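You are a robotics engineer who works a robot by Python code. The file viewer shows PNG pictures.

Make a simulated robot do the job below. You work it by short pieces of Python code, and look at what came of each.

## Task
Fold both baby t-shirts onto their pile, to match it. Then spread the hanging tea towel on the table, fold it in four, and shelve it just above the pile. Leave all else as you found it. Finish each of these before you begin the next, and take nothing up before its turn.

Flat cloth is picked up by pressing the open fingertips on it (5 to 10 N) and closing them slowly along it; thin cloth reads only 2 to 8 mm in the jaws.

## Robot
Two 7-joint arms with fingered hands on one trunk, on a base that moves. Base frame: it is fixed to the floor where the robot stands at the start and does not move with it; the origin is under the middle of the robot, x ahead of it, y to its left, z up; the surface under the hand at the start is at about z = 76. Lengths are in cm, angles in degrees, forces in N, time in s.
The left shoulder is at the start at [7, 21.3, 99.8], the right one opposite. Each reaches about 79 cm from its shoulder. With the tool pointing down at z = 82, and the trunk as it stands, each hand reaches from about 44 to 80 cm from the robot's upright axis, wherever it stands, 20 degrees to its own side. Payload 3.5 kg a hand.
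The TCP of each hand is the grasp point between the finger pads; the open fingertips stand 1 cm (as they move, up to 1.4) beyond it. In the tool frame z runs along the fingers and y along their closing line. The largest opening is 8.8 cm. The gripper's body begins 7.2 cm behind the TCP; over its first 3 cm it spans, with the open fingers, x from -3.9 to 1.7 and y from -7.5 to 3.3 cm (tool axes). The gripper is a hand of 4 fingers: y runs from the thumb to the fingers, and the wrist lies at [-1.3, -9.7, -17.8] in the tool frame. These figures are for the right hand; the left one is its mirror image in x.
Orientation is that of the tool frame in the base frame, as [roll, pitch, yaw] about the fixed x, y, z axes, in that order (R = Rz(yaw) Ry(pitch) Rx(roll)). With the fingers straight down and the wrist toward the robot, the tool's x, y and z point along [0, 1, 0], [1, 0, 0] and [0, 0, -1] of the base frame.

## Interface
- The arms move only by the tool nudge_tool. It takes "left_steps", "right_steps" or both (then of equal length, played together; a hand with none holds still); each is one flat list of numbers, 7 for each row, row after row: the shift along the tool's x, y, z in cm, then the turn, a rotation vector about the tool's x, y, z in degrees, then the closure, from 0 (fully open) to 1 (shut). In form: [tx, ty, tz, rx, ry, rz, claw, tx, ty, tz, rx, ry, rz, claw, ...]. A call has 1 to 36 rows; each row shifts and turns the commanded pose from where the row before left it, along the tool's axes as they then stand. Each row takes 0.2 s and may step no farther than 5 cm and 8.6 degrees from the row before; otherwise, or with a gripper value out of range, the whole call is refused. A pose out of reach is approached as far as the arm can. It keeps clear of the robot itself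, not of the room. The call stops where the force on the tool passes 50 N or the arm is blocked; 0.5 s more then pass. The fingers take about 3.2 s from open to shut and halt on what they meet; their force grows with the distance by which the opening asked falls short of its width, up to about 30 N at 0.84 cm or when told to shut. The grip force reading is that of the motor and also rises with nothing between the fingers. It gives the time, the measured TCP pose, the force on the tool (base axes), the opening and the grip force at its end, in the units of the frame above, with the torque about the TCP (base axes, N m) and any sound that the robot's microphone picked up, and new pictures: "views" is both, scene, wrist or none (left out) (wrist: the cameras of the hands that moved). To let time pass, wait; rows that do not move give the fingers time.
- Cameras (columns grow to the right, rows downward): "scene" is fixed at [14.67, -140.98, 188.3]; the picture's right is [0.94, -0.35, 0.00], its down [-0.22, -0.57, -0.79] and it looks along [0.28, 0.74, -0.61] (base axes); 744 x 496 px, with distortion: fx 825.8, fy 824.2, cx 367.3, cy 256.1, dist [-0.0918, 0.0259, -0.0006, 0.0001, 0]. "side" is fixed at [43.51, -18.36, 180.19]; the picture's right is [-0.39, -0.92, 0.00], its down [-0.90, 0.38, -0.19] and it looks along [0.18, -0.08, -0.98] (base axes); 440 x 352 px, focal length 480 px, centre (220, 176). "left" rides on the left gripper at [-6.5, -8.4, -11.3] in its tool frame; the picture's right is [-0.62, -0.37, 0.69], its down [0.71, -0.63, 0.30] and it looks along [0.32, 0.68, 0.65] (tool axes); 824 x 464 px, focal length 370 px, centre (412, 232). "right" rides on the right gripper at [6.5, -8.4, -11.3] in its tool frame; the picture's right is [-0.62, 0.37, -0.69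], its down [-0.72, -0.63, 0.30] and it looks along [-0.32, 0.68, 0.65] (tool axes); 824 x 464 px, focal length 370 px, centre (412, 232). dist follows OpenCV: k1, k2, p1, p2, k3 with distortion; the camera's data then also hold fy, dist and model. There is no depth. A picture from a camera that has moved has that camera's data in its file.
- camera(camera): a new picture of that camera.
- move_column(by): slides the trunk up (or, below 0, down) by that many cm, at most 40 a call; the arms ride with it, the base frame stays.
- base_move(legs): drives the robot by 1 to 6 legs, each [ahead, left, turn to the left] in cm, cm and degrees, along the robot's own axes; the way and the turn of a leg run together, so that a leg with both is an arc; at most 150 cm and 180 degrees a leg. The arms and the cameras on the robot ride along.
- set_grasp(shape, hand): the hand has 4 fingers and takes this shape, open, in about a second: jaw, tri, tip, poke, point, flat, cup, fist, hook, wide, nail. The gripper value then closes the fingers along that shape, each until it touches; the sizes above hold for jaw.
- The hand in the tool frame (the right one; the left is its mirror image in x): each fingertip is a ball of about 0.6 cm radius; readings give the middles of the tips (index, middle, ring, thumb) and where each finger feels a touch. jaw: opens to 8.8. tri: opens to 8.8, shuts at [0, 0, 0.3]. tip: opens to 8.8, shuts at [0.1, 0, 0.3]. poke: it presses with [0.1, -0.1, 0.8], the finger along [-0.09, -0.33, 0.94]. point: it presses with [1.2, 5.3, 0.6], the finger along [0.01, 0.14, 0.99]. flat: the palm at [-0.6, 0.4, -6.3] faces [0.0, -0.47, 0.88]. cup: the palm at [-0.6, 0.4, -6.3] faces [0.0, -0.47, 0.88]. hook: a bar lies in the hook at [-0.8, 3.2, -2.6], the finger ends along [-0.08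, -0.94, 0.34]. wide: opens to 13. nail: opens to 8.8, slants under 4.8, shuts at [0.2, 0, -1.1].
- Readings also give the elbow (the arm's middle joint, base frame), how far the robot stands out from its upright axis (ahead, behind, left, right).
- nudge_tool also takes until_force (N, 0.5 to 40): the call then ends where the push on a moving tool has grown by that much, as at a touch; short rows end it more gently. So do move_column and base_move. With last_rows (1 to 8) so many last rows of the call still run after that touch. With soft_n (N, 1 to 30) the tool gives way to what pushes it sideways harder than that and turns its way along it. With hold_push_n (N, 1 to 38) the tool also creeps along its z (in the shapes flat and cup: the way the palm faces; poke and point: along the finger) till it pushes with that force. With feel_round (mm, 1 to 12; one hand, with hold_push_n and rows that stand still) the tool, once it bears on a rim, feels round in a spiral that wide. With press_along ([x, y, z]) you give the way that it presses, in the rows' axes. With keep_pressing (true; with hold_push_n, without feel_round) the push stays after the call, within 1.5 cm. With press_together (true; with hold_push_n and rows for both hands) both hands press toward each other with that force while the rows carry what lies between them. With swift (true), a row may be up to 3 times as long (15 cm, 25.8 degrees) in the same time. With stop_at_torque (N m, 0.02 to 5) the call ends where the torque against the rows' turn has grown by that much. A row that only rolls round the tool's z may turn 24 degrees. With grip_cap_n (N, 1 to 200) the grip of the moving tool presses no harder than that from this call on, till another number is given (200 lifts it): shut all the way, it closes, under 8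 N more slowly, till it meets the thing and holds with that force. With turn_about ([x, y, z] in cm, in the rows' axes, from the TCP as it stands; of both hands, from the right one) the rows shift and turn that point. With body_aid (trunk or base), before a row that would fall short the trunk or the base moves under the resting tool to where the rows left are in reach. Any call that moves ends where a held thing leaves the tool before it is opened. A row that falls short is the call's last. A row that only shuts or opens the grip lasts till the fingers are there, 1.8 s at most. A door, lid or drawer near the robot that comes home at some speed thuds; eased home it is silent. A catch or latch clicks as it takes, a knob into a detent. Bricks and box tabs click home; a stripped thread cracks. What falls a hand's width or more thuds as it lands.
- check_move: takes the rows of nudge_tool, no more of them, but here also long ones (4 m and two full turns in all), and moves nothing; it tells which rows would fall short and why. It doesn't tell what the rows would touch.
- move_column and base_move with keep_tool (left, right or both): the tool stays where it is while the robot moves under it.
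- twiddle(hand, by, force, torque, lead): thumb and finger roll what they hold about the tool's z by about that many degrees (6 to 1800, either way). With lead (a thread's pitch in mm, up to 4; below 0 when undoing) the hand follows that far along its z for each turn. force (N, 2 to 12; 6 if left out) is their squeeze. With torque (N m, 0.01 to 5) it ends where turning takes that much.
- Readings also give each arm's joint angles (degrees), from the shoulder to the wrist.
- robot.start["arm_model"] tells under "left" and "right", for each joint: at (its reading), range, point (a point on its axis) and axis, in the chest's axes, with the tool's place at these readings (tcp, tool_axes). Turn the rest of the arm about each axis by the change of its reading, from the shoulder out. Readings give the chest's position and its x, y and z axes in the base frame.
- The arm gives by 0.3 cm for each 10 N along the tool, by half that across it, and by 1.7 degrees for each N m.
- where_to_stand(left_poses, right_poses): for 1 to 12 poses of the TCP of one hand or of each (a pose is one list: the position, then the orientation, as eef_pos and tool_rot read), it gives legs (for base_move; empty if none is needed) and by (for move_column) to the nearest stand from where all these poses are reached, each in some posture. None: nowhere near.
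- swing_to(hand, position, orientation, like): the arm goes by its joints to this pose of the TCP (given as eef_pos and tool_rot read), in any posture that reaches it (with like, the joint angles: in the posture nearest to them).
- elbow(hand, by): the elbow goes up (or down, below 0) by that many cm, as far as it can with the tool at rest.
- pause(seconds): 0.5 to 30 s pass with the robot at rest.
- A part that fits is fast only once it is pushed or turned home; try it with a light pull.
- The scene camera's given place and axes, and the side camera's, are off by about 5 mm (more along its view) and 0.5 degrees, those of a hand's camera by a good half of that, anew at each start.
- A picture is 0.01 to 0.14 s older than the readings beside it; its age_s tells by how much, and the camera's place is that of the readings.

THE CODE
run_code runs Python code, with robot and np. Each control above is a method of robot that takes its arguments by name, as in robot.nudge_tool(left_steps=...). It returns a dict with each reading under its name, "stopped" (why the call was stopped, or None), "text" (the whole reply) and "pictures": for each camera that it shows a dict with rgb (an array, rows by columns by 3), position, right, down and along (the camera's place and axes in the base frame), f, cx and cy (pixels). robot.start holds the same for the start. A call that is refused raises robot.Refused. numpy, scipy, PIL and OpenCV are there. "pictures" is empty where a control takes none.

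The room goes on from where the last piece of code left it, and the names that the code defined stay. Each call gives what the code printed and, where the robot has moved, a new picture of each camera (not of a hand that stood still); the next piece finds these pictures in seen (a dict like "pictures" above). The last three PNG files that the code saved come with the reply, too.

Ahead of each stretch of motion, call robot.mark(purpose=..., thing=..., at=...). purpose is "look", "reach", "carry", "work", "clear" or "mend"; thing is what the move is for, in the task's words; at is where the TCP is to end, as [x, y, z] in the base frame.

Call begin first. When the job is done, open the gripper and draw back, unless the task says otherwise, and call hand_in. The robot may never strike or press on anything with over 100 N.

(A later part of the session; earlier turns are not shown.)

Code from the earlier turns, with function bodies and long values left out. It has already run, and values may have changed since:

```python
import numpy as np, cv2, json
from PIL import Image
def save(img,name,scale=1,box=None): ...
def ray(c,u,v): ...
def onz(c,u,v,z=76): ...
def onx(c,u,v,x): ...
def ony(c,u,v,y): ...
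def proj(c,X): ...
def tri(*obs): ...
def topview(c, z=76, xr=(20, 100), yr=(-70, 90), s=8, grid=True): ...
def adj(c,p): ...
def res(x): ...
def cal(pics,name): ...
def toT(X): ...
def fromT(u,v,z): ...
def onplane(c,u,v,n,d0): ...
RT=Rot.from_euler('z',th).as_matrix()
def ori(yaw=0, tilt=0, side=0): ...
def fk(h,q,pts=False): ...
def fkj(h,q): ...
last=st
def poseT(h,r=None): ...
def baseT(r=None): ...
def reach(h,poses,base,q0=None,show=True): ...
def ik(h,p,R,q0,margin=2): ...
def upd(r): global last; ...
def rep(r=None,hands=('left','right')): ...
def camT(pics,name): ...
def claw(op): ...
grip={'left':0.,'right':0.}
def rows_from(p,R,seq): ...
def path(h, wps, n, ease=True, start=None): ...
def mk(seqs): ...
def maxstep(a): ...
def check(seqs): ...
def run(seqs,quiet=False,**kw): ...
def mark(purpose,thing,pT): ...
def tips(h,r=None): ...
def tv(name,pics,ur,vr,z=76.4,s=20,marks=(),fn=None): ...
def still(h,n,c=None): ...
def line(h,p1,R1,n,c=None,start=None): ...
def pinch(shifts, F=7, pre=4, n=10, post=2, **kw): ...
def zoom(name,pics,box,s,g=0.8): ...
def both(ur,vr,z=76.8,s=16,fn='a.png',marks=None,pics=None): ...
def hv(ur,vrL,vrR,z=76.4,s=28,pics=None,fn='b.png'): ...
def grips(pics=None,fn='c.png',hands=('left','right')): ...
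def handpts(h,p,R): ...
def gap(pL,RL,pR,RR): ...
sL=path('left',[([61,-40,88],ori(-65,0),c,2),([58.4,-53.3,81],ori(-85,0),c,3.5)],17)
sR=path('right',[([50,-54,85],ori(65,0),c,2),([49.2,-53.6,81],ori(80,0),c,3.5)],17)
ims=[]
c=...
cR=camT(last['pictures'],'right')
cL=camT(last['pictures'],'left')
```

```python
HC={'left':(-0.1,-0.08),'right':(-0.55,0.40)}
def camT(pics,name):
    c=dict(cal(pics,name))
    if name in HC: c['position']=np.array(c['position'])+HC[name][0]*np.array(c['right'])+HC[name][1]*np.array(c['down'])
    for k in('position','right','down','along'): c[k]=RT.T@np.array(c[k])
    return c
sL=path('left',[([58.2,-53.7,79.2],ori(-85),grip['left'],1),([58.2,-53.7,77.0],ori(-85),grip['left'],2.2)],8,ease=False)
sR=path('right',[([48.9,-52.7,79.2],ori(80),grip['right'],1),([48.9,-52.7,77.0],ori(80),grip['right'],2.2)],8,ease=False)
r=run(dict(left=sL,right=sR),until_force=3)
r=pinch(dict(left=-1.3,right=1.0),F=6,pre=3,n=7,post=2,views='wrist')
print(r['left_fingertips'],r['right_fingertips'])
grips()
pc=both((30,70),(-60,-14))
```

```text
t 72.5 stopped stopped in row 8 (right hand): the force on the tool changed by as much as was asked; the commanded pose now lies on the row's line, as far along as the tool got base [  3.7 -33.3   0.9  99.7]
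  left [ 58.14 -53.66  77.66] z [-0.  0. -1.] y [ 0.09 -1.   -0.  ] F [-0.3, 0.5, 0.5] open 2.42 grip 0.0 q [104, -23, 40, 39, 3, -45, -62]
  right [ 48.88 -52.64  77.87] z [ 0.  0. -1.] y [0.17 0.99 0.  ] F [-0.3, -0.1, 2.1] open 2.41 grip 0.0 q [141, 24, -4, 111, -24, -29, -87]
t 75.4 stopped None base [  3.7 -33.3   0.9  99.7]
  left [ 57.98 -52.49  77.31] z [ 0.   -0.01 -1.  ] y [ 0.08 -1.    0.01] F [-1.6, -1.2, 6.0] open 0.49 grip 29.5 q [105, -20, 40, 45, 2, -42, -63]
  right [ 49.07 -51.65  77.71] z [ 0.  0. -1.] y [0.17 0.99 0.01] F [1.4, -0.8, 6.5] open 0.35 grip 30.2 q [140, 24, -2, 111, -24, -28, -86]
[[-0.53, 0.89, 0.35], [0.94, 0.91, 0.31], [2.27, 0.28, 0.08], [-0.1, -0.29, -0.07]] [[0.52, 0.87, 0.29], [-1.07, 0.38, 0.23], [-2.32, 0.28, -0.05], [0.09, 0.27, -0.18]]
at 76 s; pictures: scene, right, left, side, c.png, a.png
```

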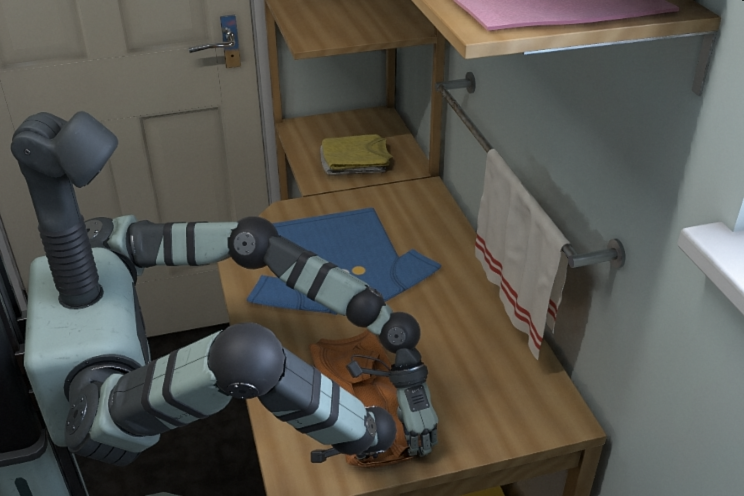

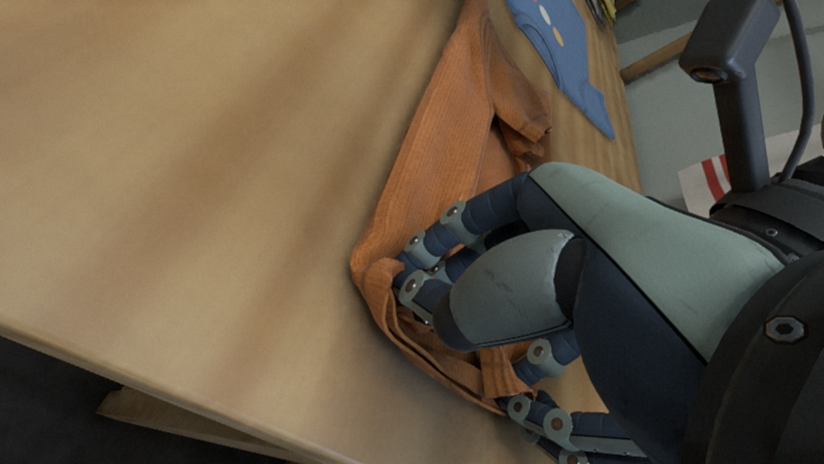

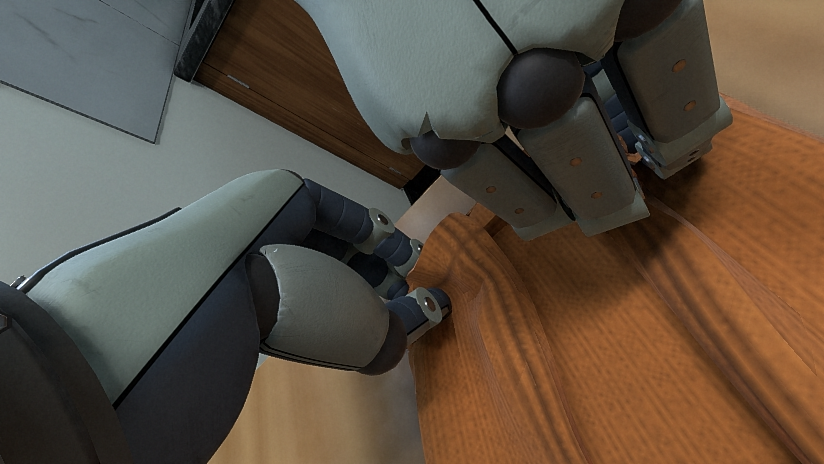

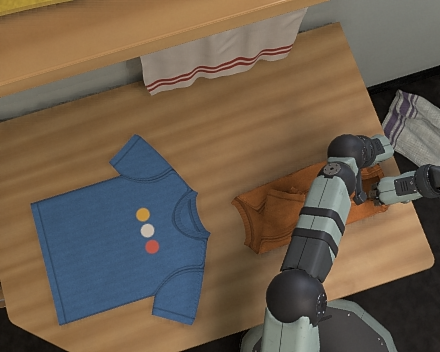

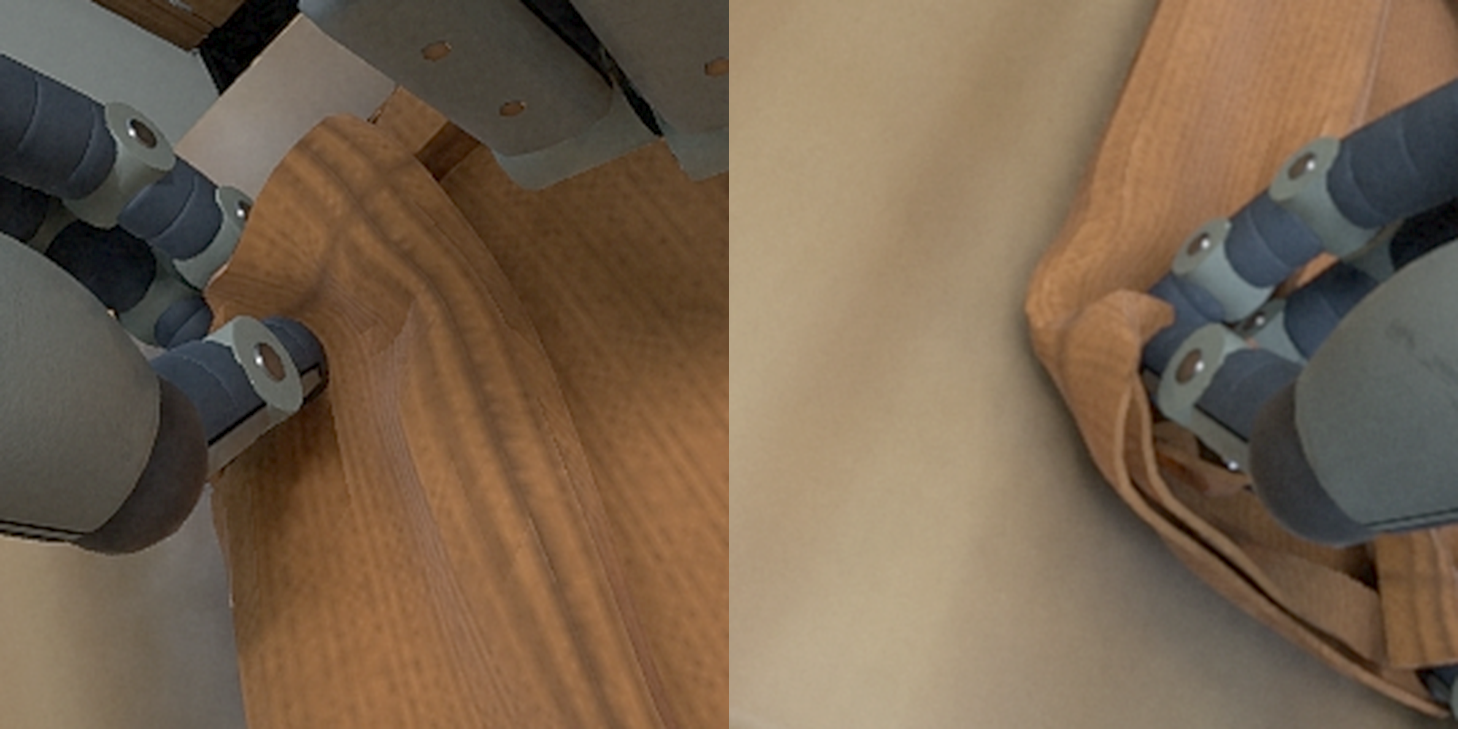

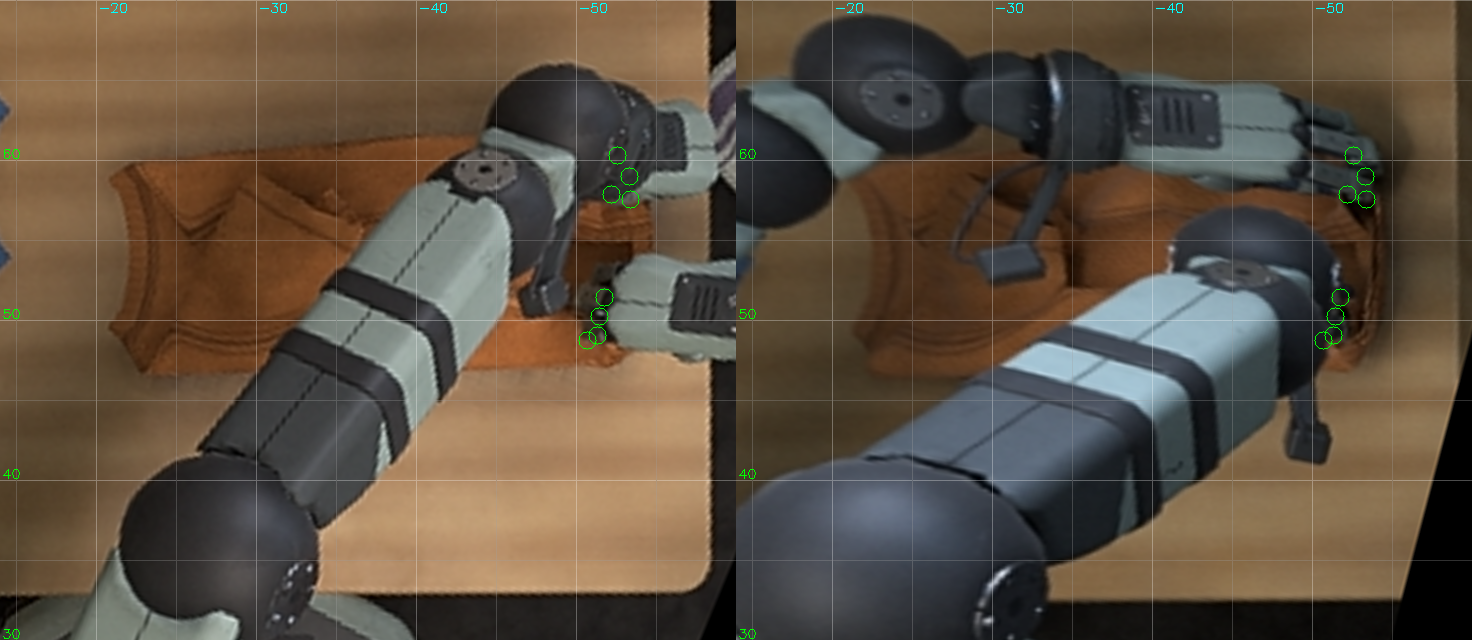

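```python
mark('work','orange baby t-shirt',[53.5,-25,80.5])
a1=[(-50.7,83,4,1),(-45.5,88.2,10,2),(-38.0,90.2,16,3.1)]
sL=path('left',[([58.0,v-0.3,z],ori(-85,t),1,k) for v,z,t,k in a1],11)
sR=path('right',[([48.9,v+0.4,z],ori(80,-t),1,k) for v,z,t,k in a1],11)
r=run(dict(left=sL,right=sR),views='wrist')
pc=both((30,70),(-60,-14))
zoom('scene',pc,(280,300,480,490),5).save('b.png')
```

```text
t 78.9 stopped None base [  3.7 -33.3   0.9  99.7]
  left [ 58.05 -38.3   89.92] z [ 0.02 -0.27 -0.96] y [ 0.08 -0.96  0.27] F [-0.3, 0.1, -0.2] open 0.41 grip 29.9 q [124, 14, 43, 80, -11, -38, -67]
  right [ 48.93 -37.55  89.81] z [-0.05 -0.28 -0.96] y [ 0.17  0.94 -0.28] F [0.0, -0.1, -0.2] open 0.0 grip 30.4 q [154, 0, 19, 103, -14, -41, -53]
at 79 s; pictures: scene, right, left, side, a.png, b.png
```

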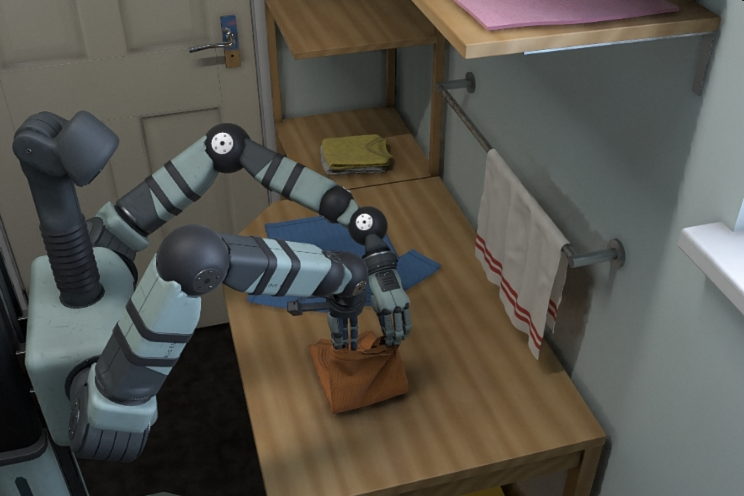

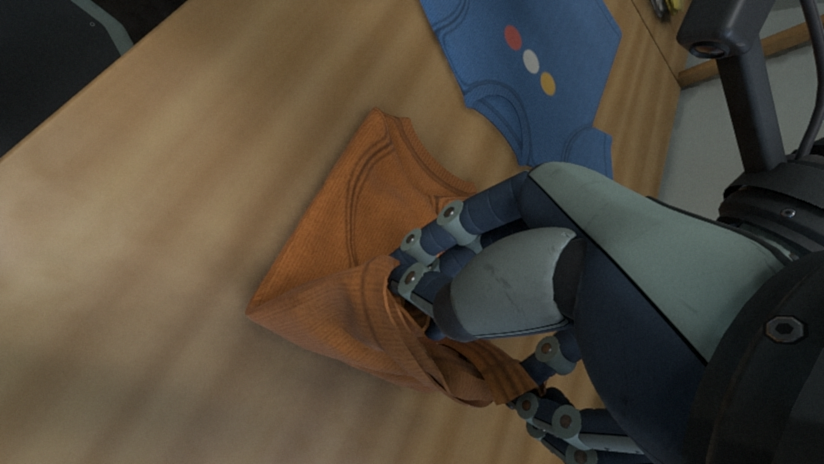

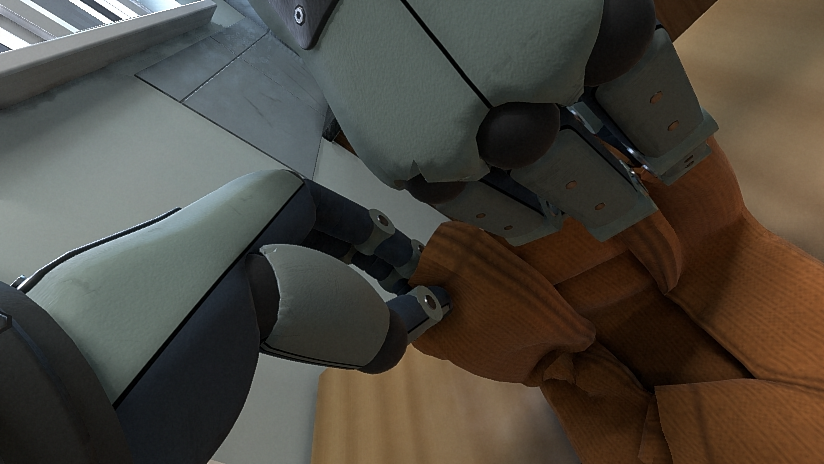

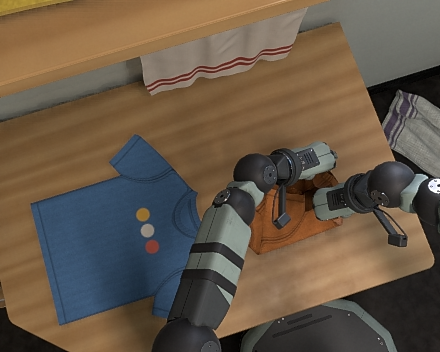

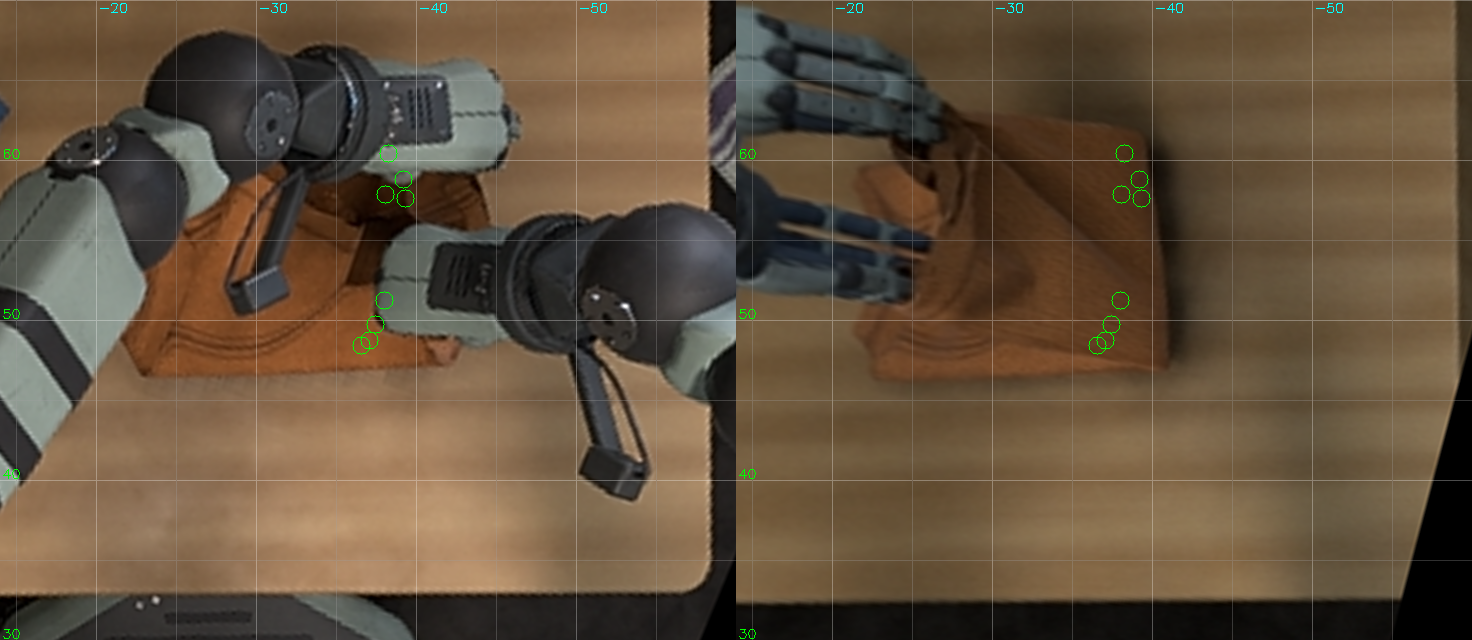

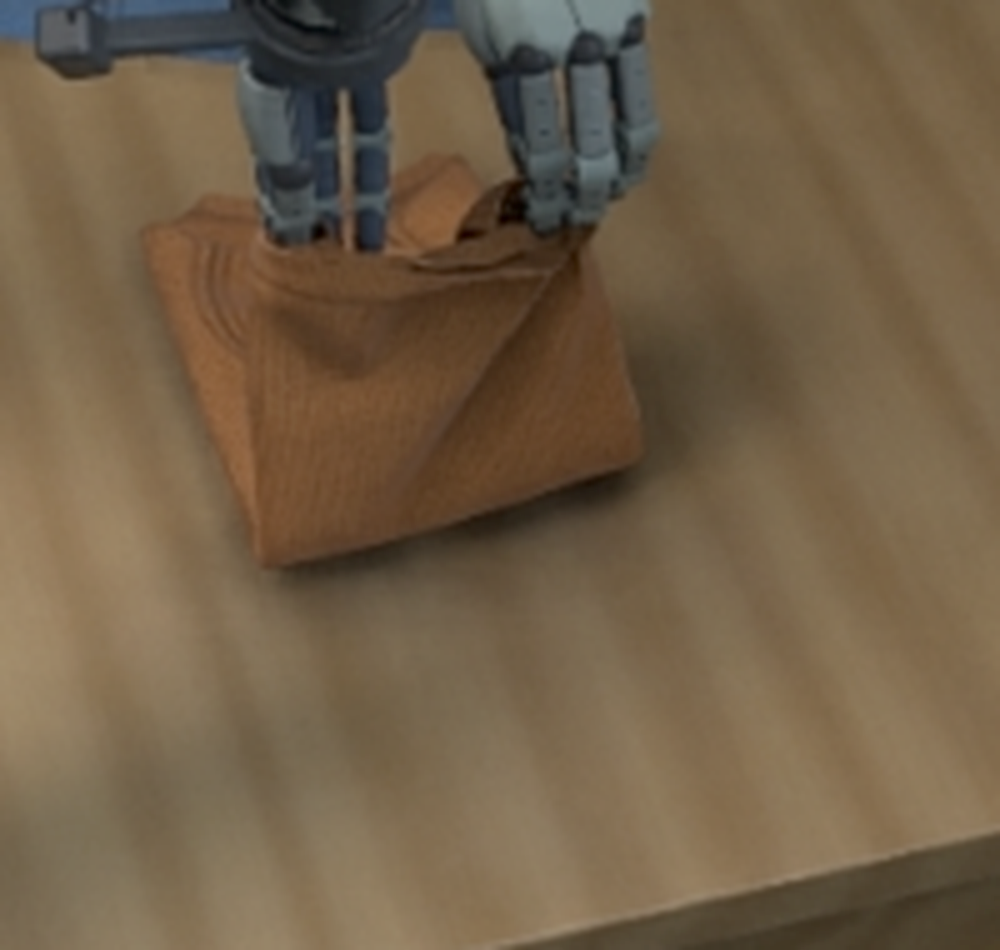

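```python
a2=[(-31.5,88.0,22,1),(-27,84.2,27,1.9),(-24.8,80.6,32,2.7)]
sL=path('left',[([57.5,v-0.3,z],ori(-85,t),1,k) for v,z,t,k in a2],12)
sR=path('right',[([48.4,v+0.4,z],ori(80,-t),1,k) for v,z,t,k in a2],12)
check(dict(left=sL,right=sR))
r=run(dict(left=sL,right=sR),views='wrist')
pc=both((30,70),(-60,-14),z=77.2)
zoom('scene',pc,(280,280,480,450),5).save('b.png')
```

```text
{'left_steps': (np.float64(1.92), np.float64(1.63)), 'right_steps': (np.float64(1.93), np.float64(1.57))}
every row is in reach
left fingertips at the last pose, as now bent (base frame): [[54.4, -31.2, 80.7], [55.6, -31.2, 80.8], [57.2, -30.5, 80.6], [54.7, -30.0, 80.6]]
right fingertips at the last pose, as now bent (base frame): [[45.4, -28.0, 79.6], [46.8, -28.9, 80.3], [48.1, -29.5, 80.6], [45.8, -28.3, 80.5]]
t 83.7 stopped None base [  3.7 -33.3   0.9  99.7]
  left [ 57.59 -25.1   80.67] z [ 0.05 -0.53 -0.85] y [ 0.08 -0.85  0.53] F [-0.4, -0.1, 0.2] open 0.25 grip 30.0 q [108, 37, 38, 84, -28, -42, -84]
  right [ 48.5  -24.42  80.57] z [-0.09 -0.52 -0.85] y [ 0.15  0.84 -0.53] F [-0.2, 0.0, -0.6] open 0.0 grip 30.1 q [125, -17, 53, 73, 45, -43, -70]
at 84 s; pictures: scene, right, left, side, a.png, b.png
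```

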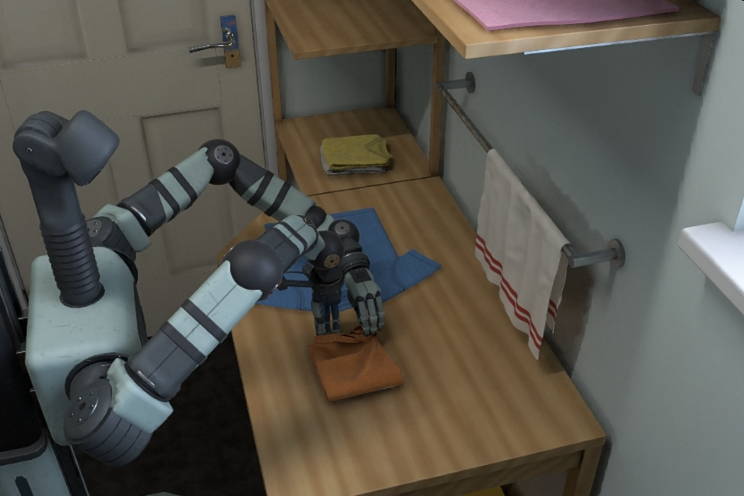

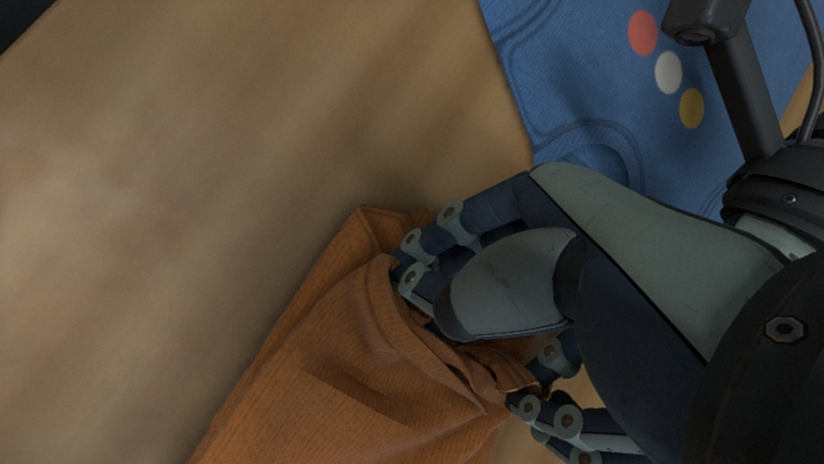

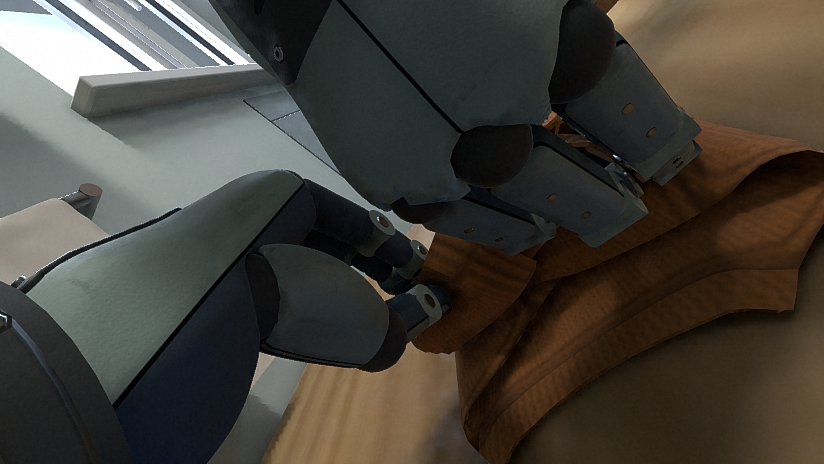

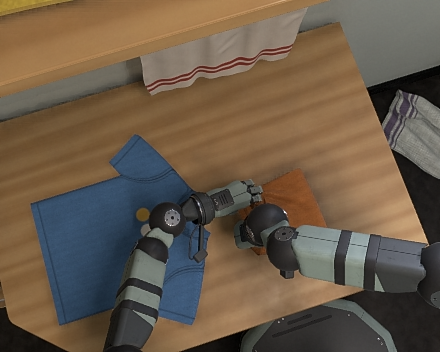

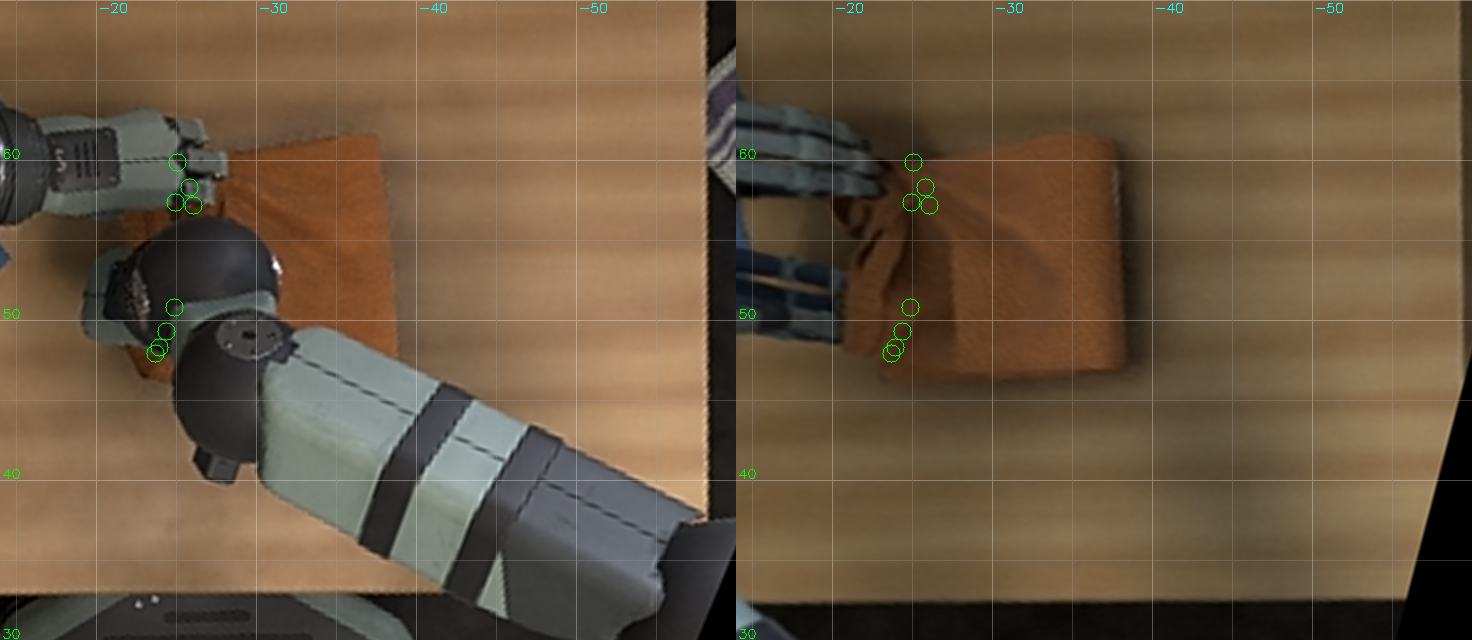

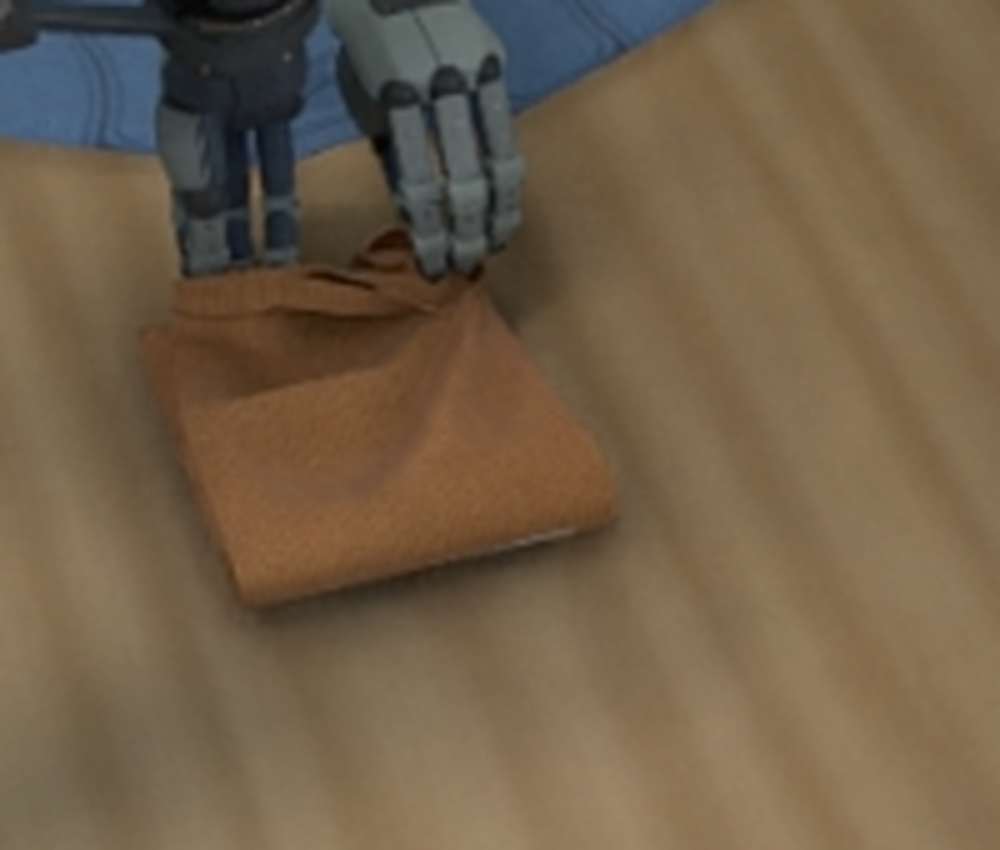

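```python
mark('clear','orange baby t-shirt',[55,-22,89])
c=claw(3.0)
sL=path('left',[([57.5,-22.0,80.5],ori(-85,18),c,6),([57.8,-21,84],ori(-85,8),claw(3.4),9),([57.5,-22,90],ori(-88,0),claw(3.4),15)],15,ease=False)
sR=path('right',[([48.4,-21.2,80.5],ori(80,-18),c,6),([47.5,-21,84],ori(75,-8),claw(3.4),9),([42,-38,94],ori(45,0),claw(3.4),15)],15,ease=False)
print(min(gap(a[0],a[1],b[0],b[1]) for a,b in zip(sL,sR)),maxstep(mk(dict(left=sL,right=sR))))
r=run(dict(left=sL,right=sR),views='wrist')
hv((40,66),(-44,-16),(-44,-16),z=78,s=26)
pc=both((30,70),(-60,-14),z=77.5)
zoom('scene',pc,(280,280,480,450),5).save('c.png')
```

```text
(np.float64(2.2), 5, 5) {'left_steps': (np.float64(1.5), np.float64(3.33)), 'right_steps': (np.float64(5.13), np.float64(5.17))}
Traceback (most recent call last):
  File "code33", line 7, in <module>
    r=run(dict(left=sL,right=sR),views='wrist')
  File "code8", line 47, in run
    r=upd(robot.nudge_tool(**mk(seqs),**kw))
          ~~~~~~~~~~~~~~~~^^^^^^^^^^^^^^^^^
Refused: row 15 steps farther than a row can; nothing moved
at 84 s; pictures: scene, side
```

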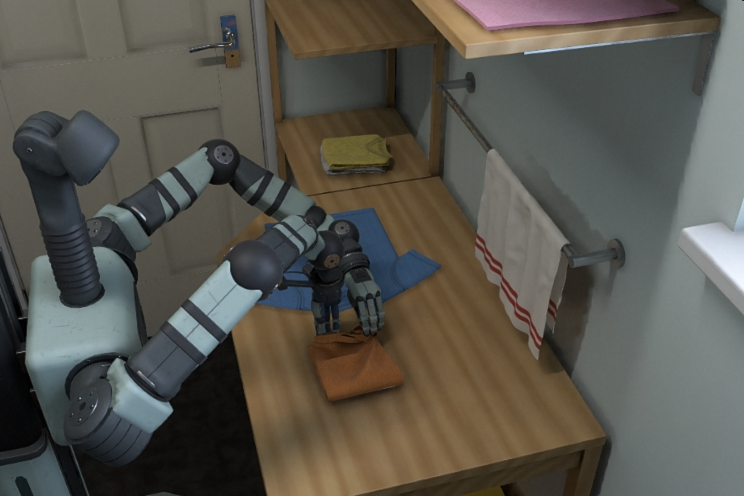

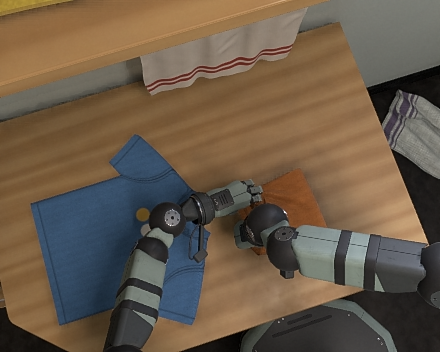

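```python
sL=path('left',[([57.5,-22.0,80.5],ori(-85,18),c,6),([57.8,-21,84],ori(-85,8),claw(3.4),9),([57.5,-22,90],ori(-88,0),claw(3.4),20)],20,ease=False)
sR=path('right',[([48.4,-21.2,80.5],ori(80,-18),c,6),([47.5,-21,84],ori(75,-8),claw(3.4),9),([45,-36,92],ori(50,0),claw(3.4),15),([44,-52,95],ori(20,0),claw(3.4),20)],20,ease=False)
print(min(gap(a[0],a[1],b[0],b[1]) for a,b in zip(sL,sR)),maxstep(mk(dict(left=sL,right=sR))))
r=run(dict(left=sL,right=sR),views='wrist')
hv((40,66),(-44,-16),(-44,-16),z=78,s=26)
pc=both((30,70),(-60,-14),z=77.5)
zoom('scene',pc,(280,280,480,450),5).save('c.png')
```

```text
(np.float64(2.2), 5, 5) {'left_steps': (np.float64(1.56), np.float64(3.33)), 'right_steps': (np.float64(3.58), np.float64(6.0))}
t 88.9 stopped None base [  3.7 -33.3   0.9  99.7]
  left [ 57.37 -21.96  89.97] z [-0.  0. -1.] y [ 0.04 -1.   -0.  ] F [-0.5, 0.4, -0.2] open 3.34 grip 0.0 q [136, 21, 26, 83, -8, -55, -78]
  right [ 43.85 -51.96  95.1 ] z [-0.   -0.01 -1.  ] y [ 0.94  0.34 -0.01] F [0.4, -0.3, -0.2] open 3.36 grip 0.0 q [156, 57, 63, 135, 66, -13, -28]
at 89 s; pictures: scene, right, left, side, b.png, a.png, c.png
```

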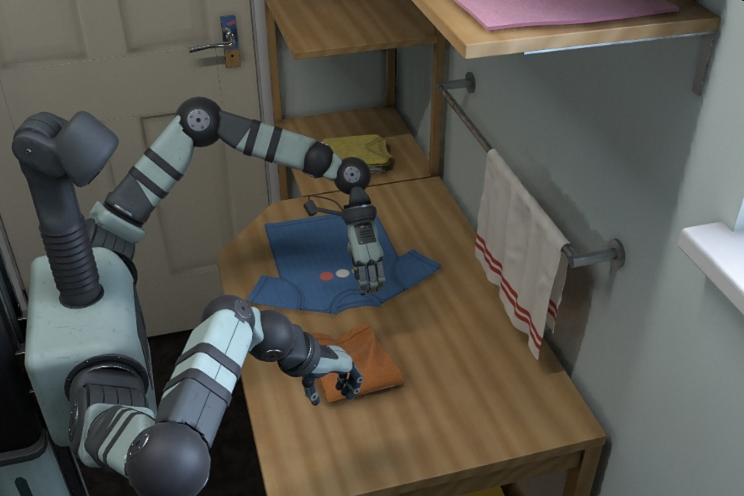

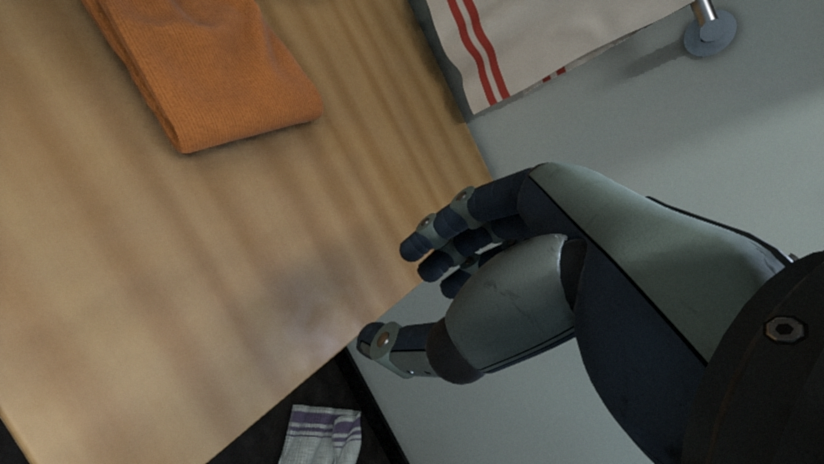

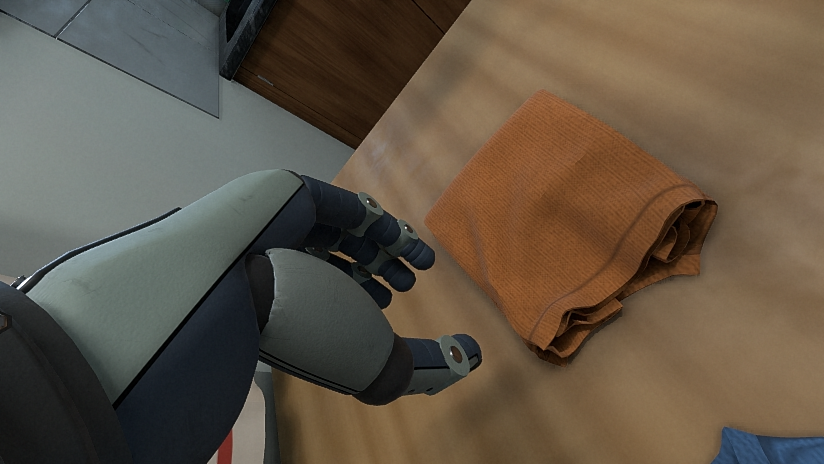

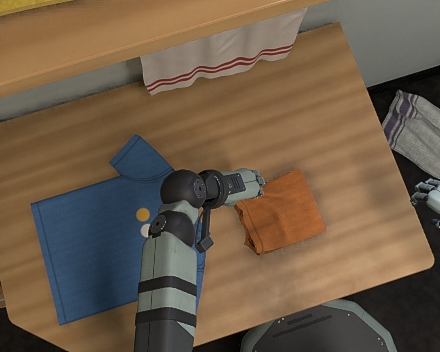

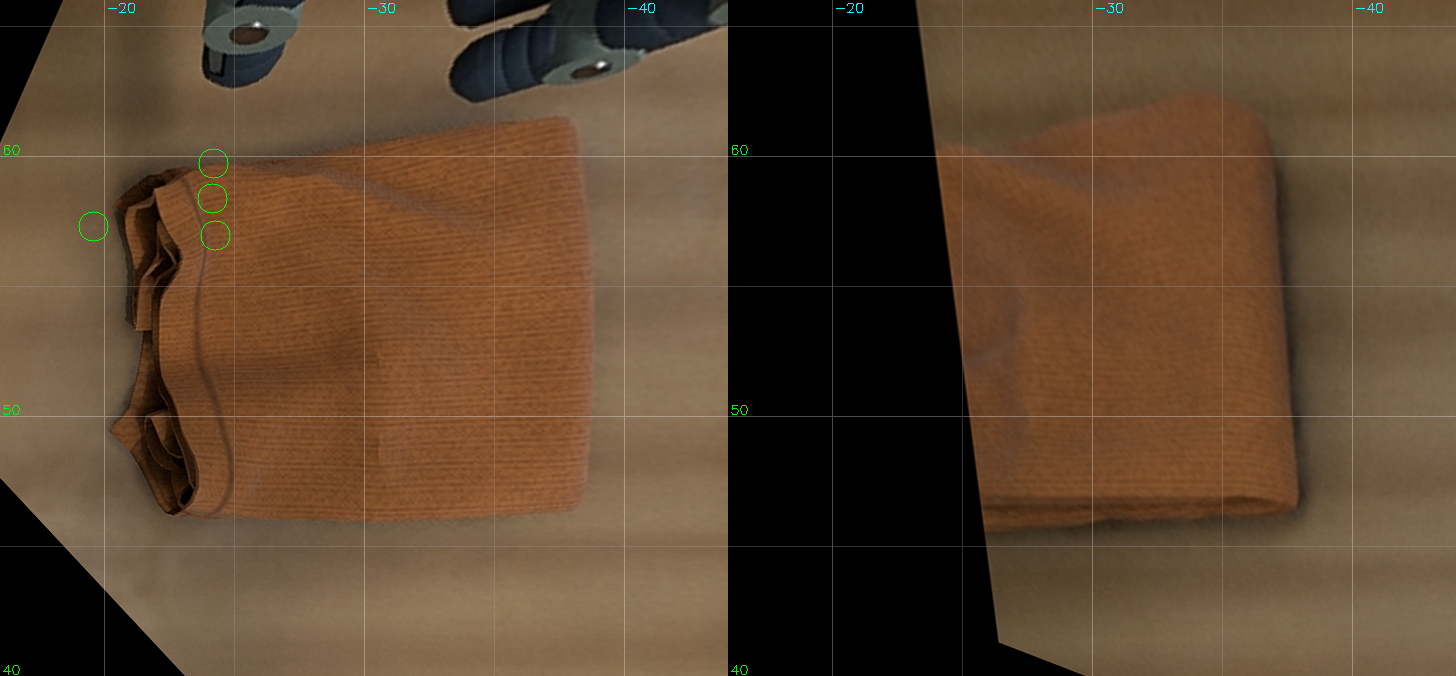

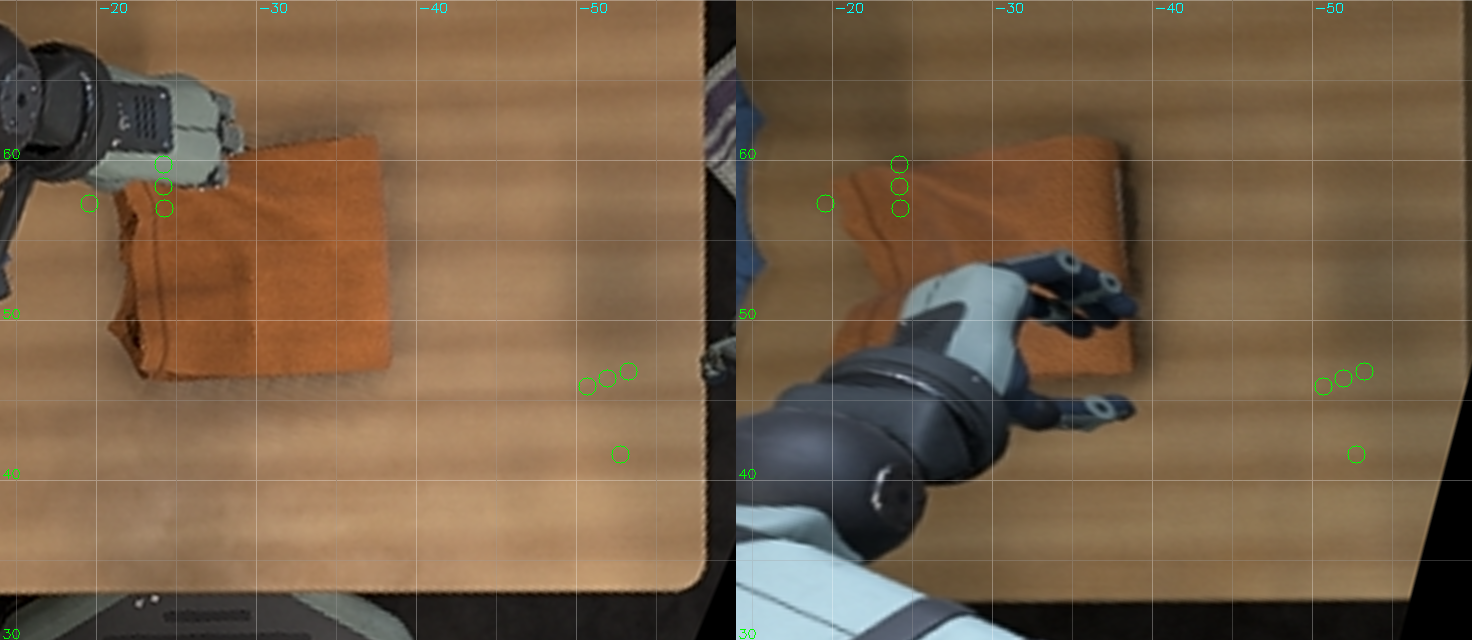

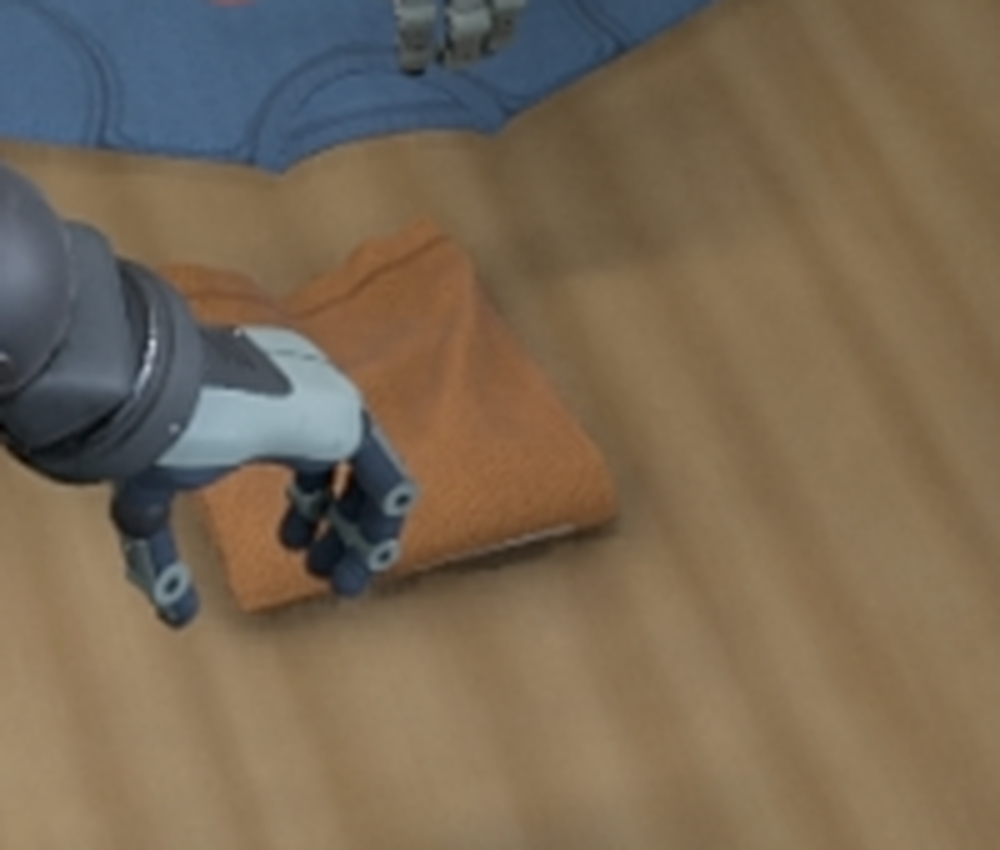

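```python
mark('reach','orange baby t-shirt',[53.8,-37.5,77.6])
c=claw(3.4)
sL=path('left',[([53.8,-37.5,82.0],ori(-90,-12),c)],10)
r=run(dict(left=sL),views='wrist')
hv((42,66),(-46,-24),None,z=77.2,s=30)
print(tips('left').round(1))
```

```text
t 92.0 stopped None base [  3.7 -33.3   0.9  99.7]
  left [ 53.85 -37.44  81.98] z [ 0.01  0.21 -0.98] y [-0.   -0.98 -0.21] F [-0.2, -0.1, 0.2] open 3.34 grip 0.1 q [129, -4, 34, 82, 2, -40, -68]
[[ 53.3 -39.6  81.2]
 [ 54.8 -39.6  81.2]
 [ 56.1 -39.7  81.5]
 [ 53.9 -35.1  82.1]]
at 92 s; pictures: scene, left, side, b.png
```

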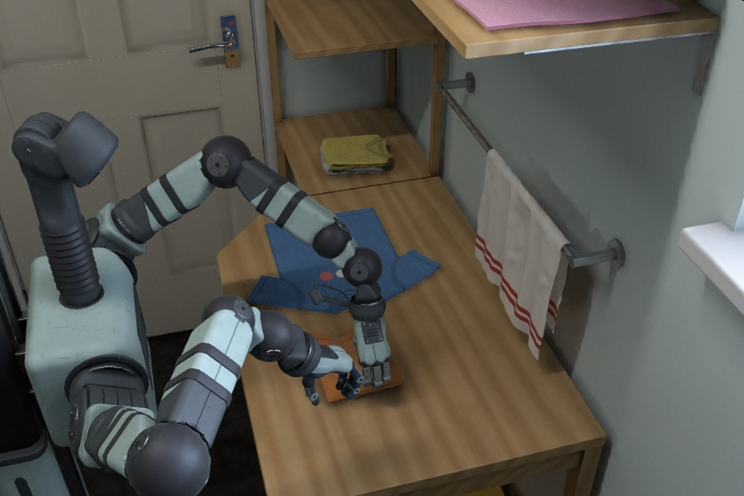

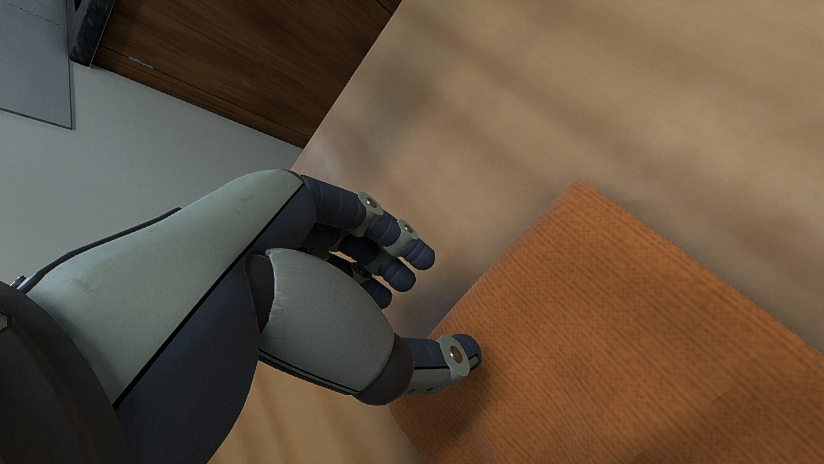

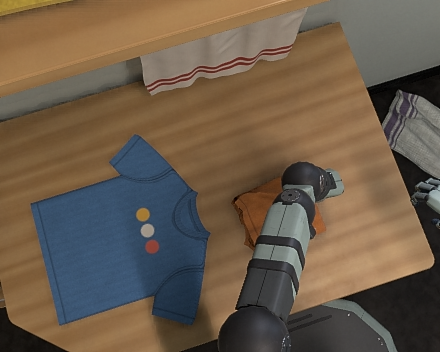

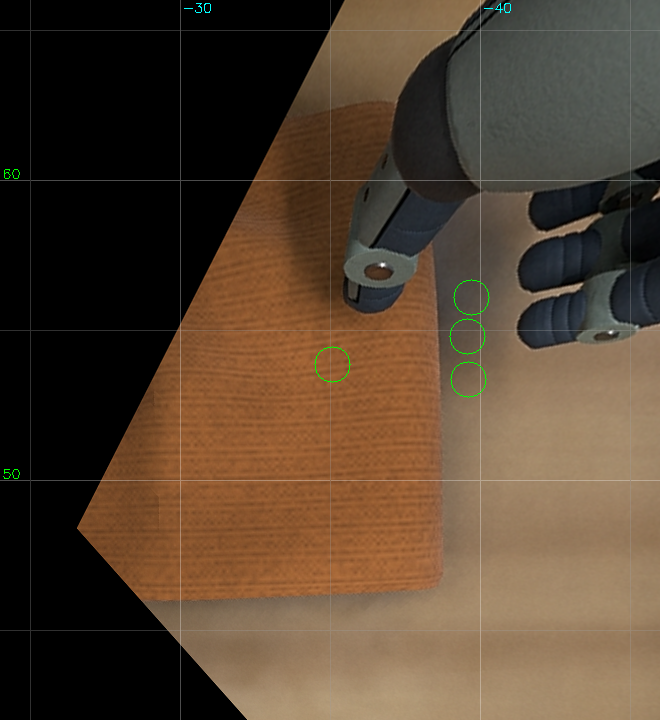

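```python
r=run(dict(left=line('left',[53.8,-37.5,77.1],ori(-90,-12),8)),until_force=3)
r=pinch(dict(left=-1.6),F=6,pre=3,n=9,post=2,views='wrist')
print(r['left_fingertips'])
grips(hands=('left',))
pc=both((30,70),(-60,-14),z=77.5)
```

```text
t 94.7 stopped stopped in row 8 (left hand): the force on the tool changed by as much as was asked; the commanded pose now lies on the row's line, as far along as the tool got base [  3.7 -33.3   0.9  99.7]
  left [ 53.74 -37.5   77.67] z [-0.    0.21 -0.98] y [-0.   -0.98 -0.21] F [0.4, -0.1, 1.6] open 3.29 grip 0.1 q [124, -5, 32, 82, 1, -37, -70]
t 97.7 stopped None base [  3.7 -33.3   0.9  99.7]
  left [ 53.89 -35.79  77.4 ] z [ 0.    0.21 -0.98] y [-0.   -0.98 -0.21] F [0.9, -1.2, 5.3] open 0.62 grip 30.2 q [124, -3, 31, 84, 0, -36, -71]
[[-0.66, 1.21, 0.41], [0.96, 0.75, 0.25], [2.35, 0.52, -0.01], [-0.23, 0.02, -0.09]]
at 98 s; pictures: scene, left, side, c.png, a.png
```

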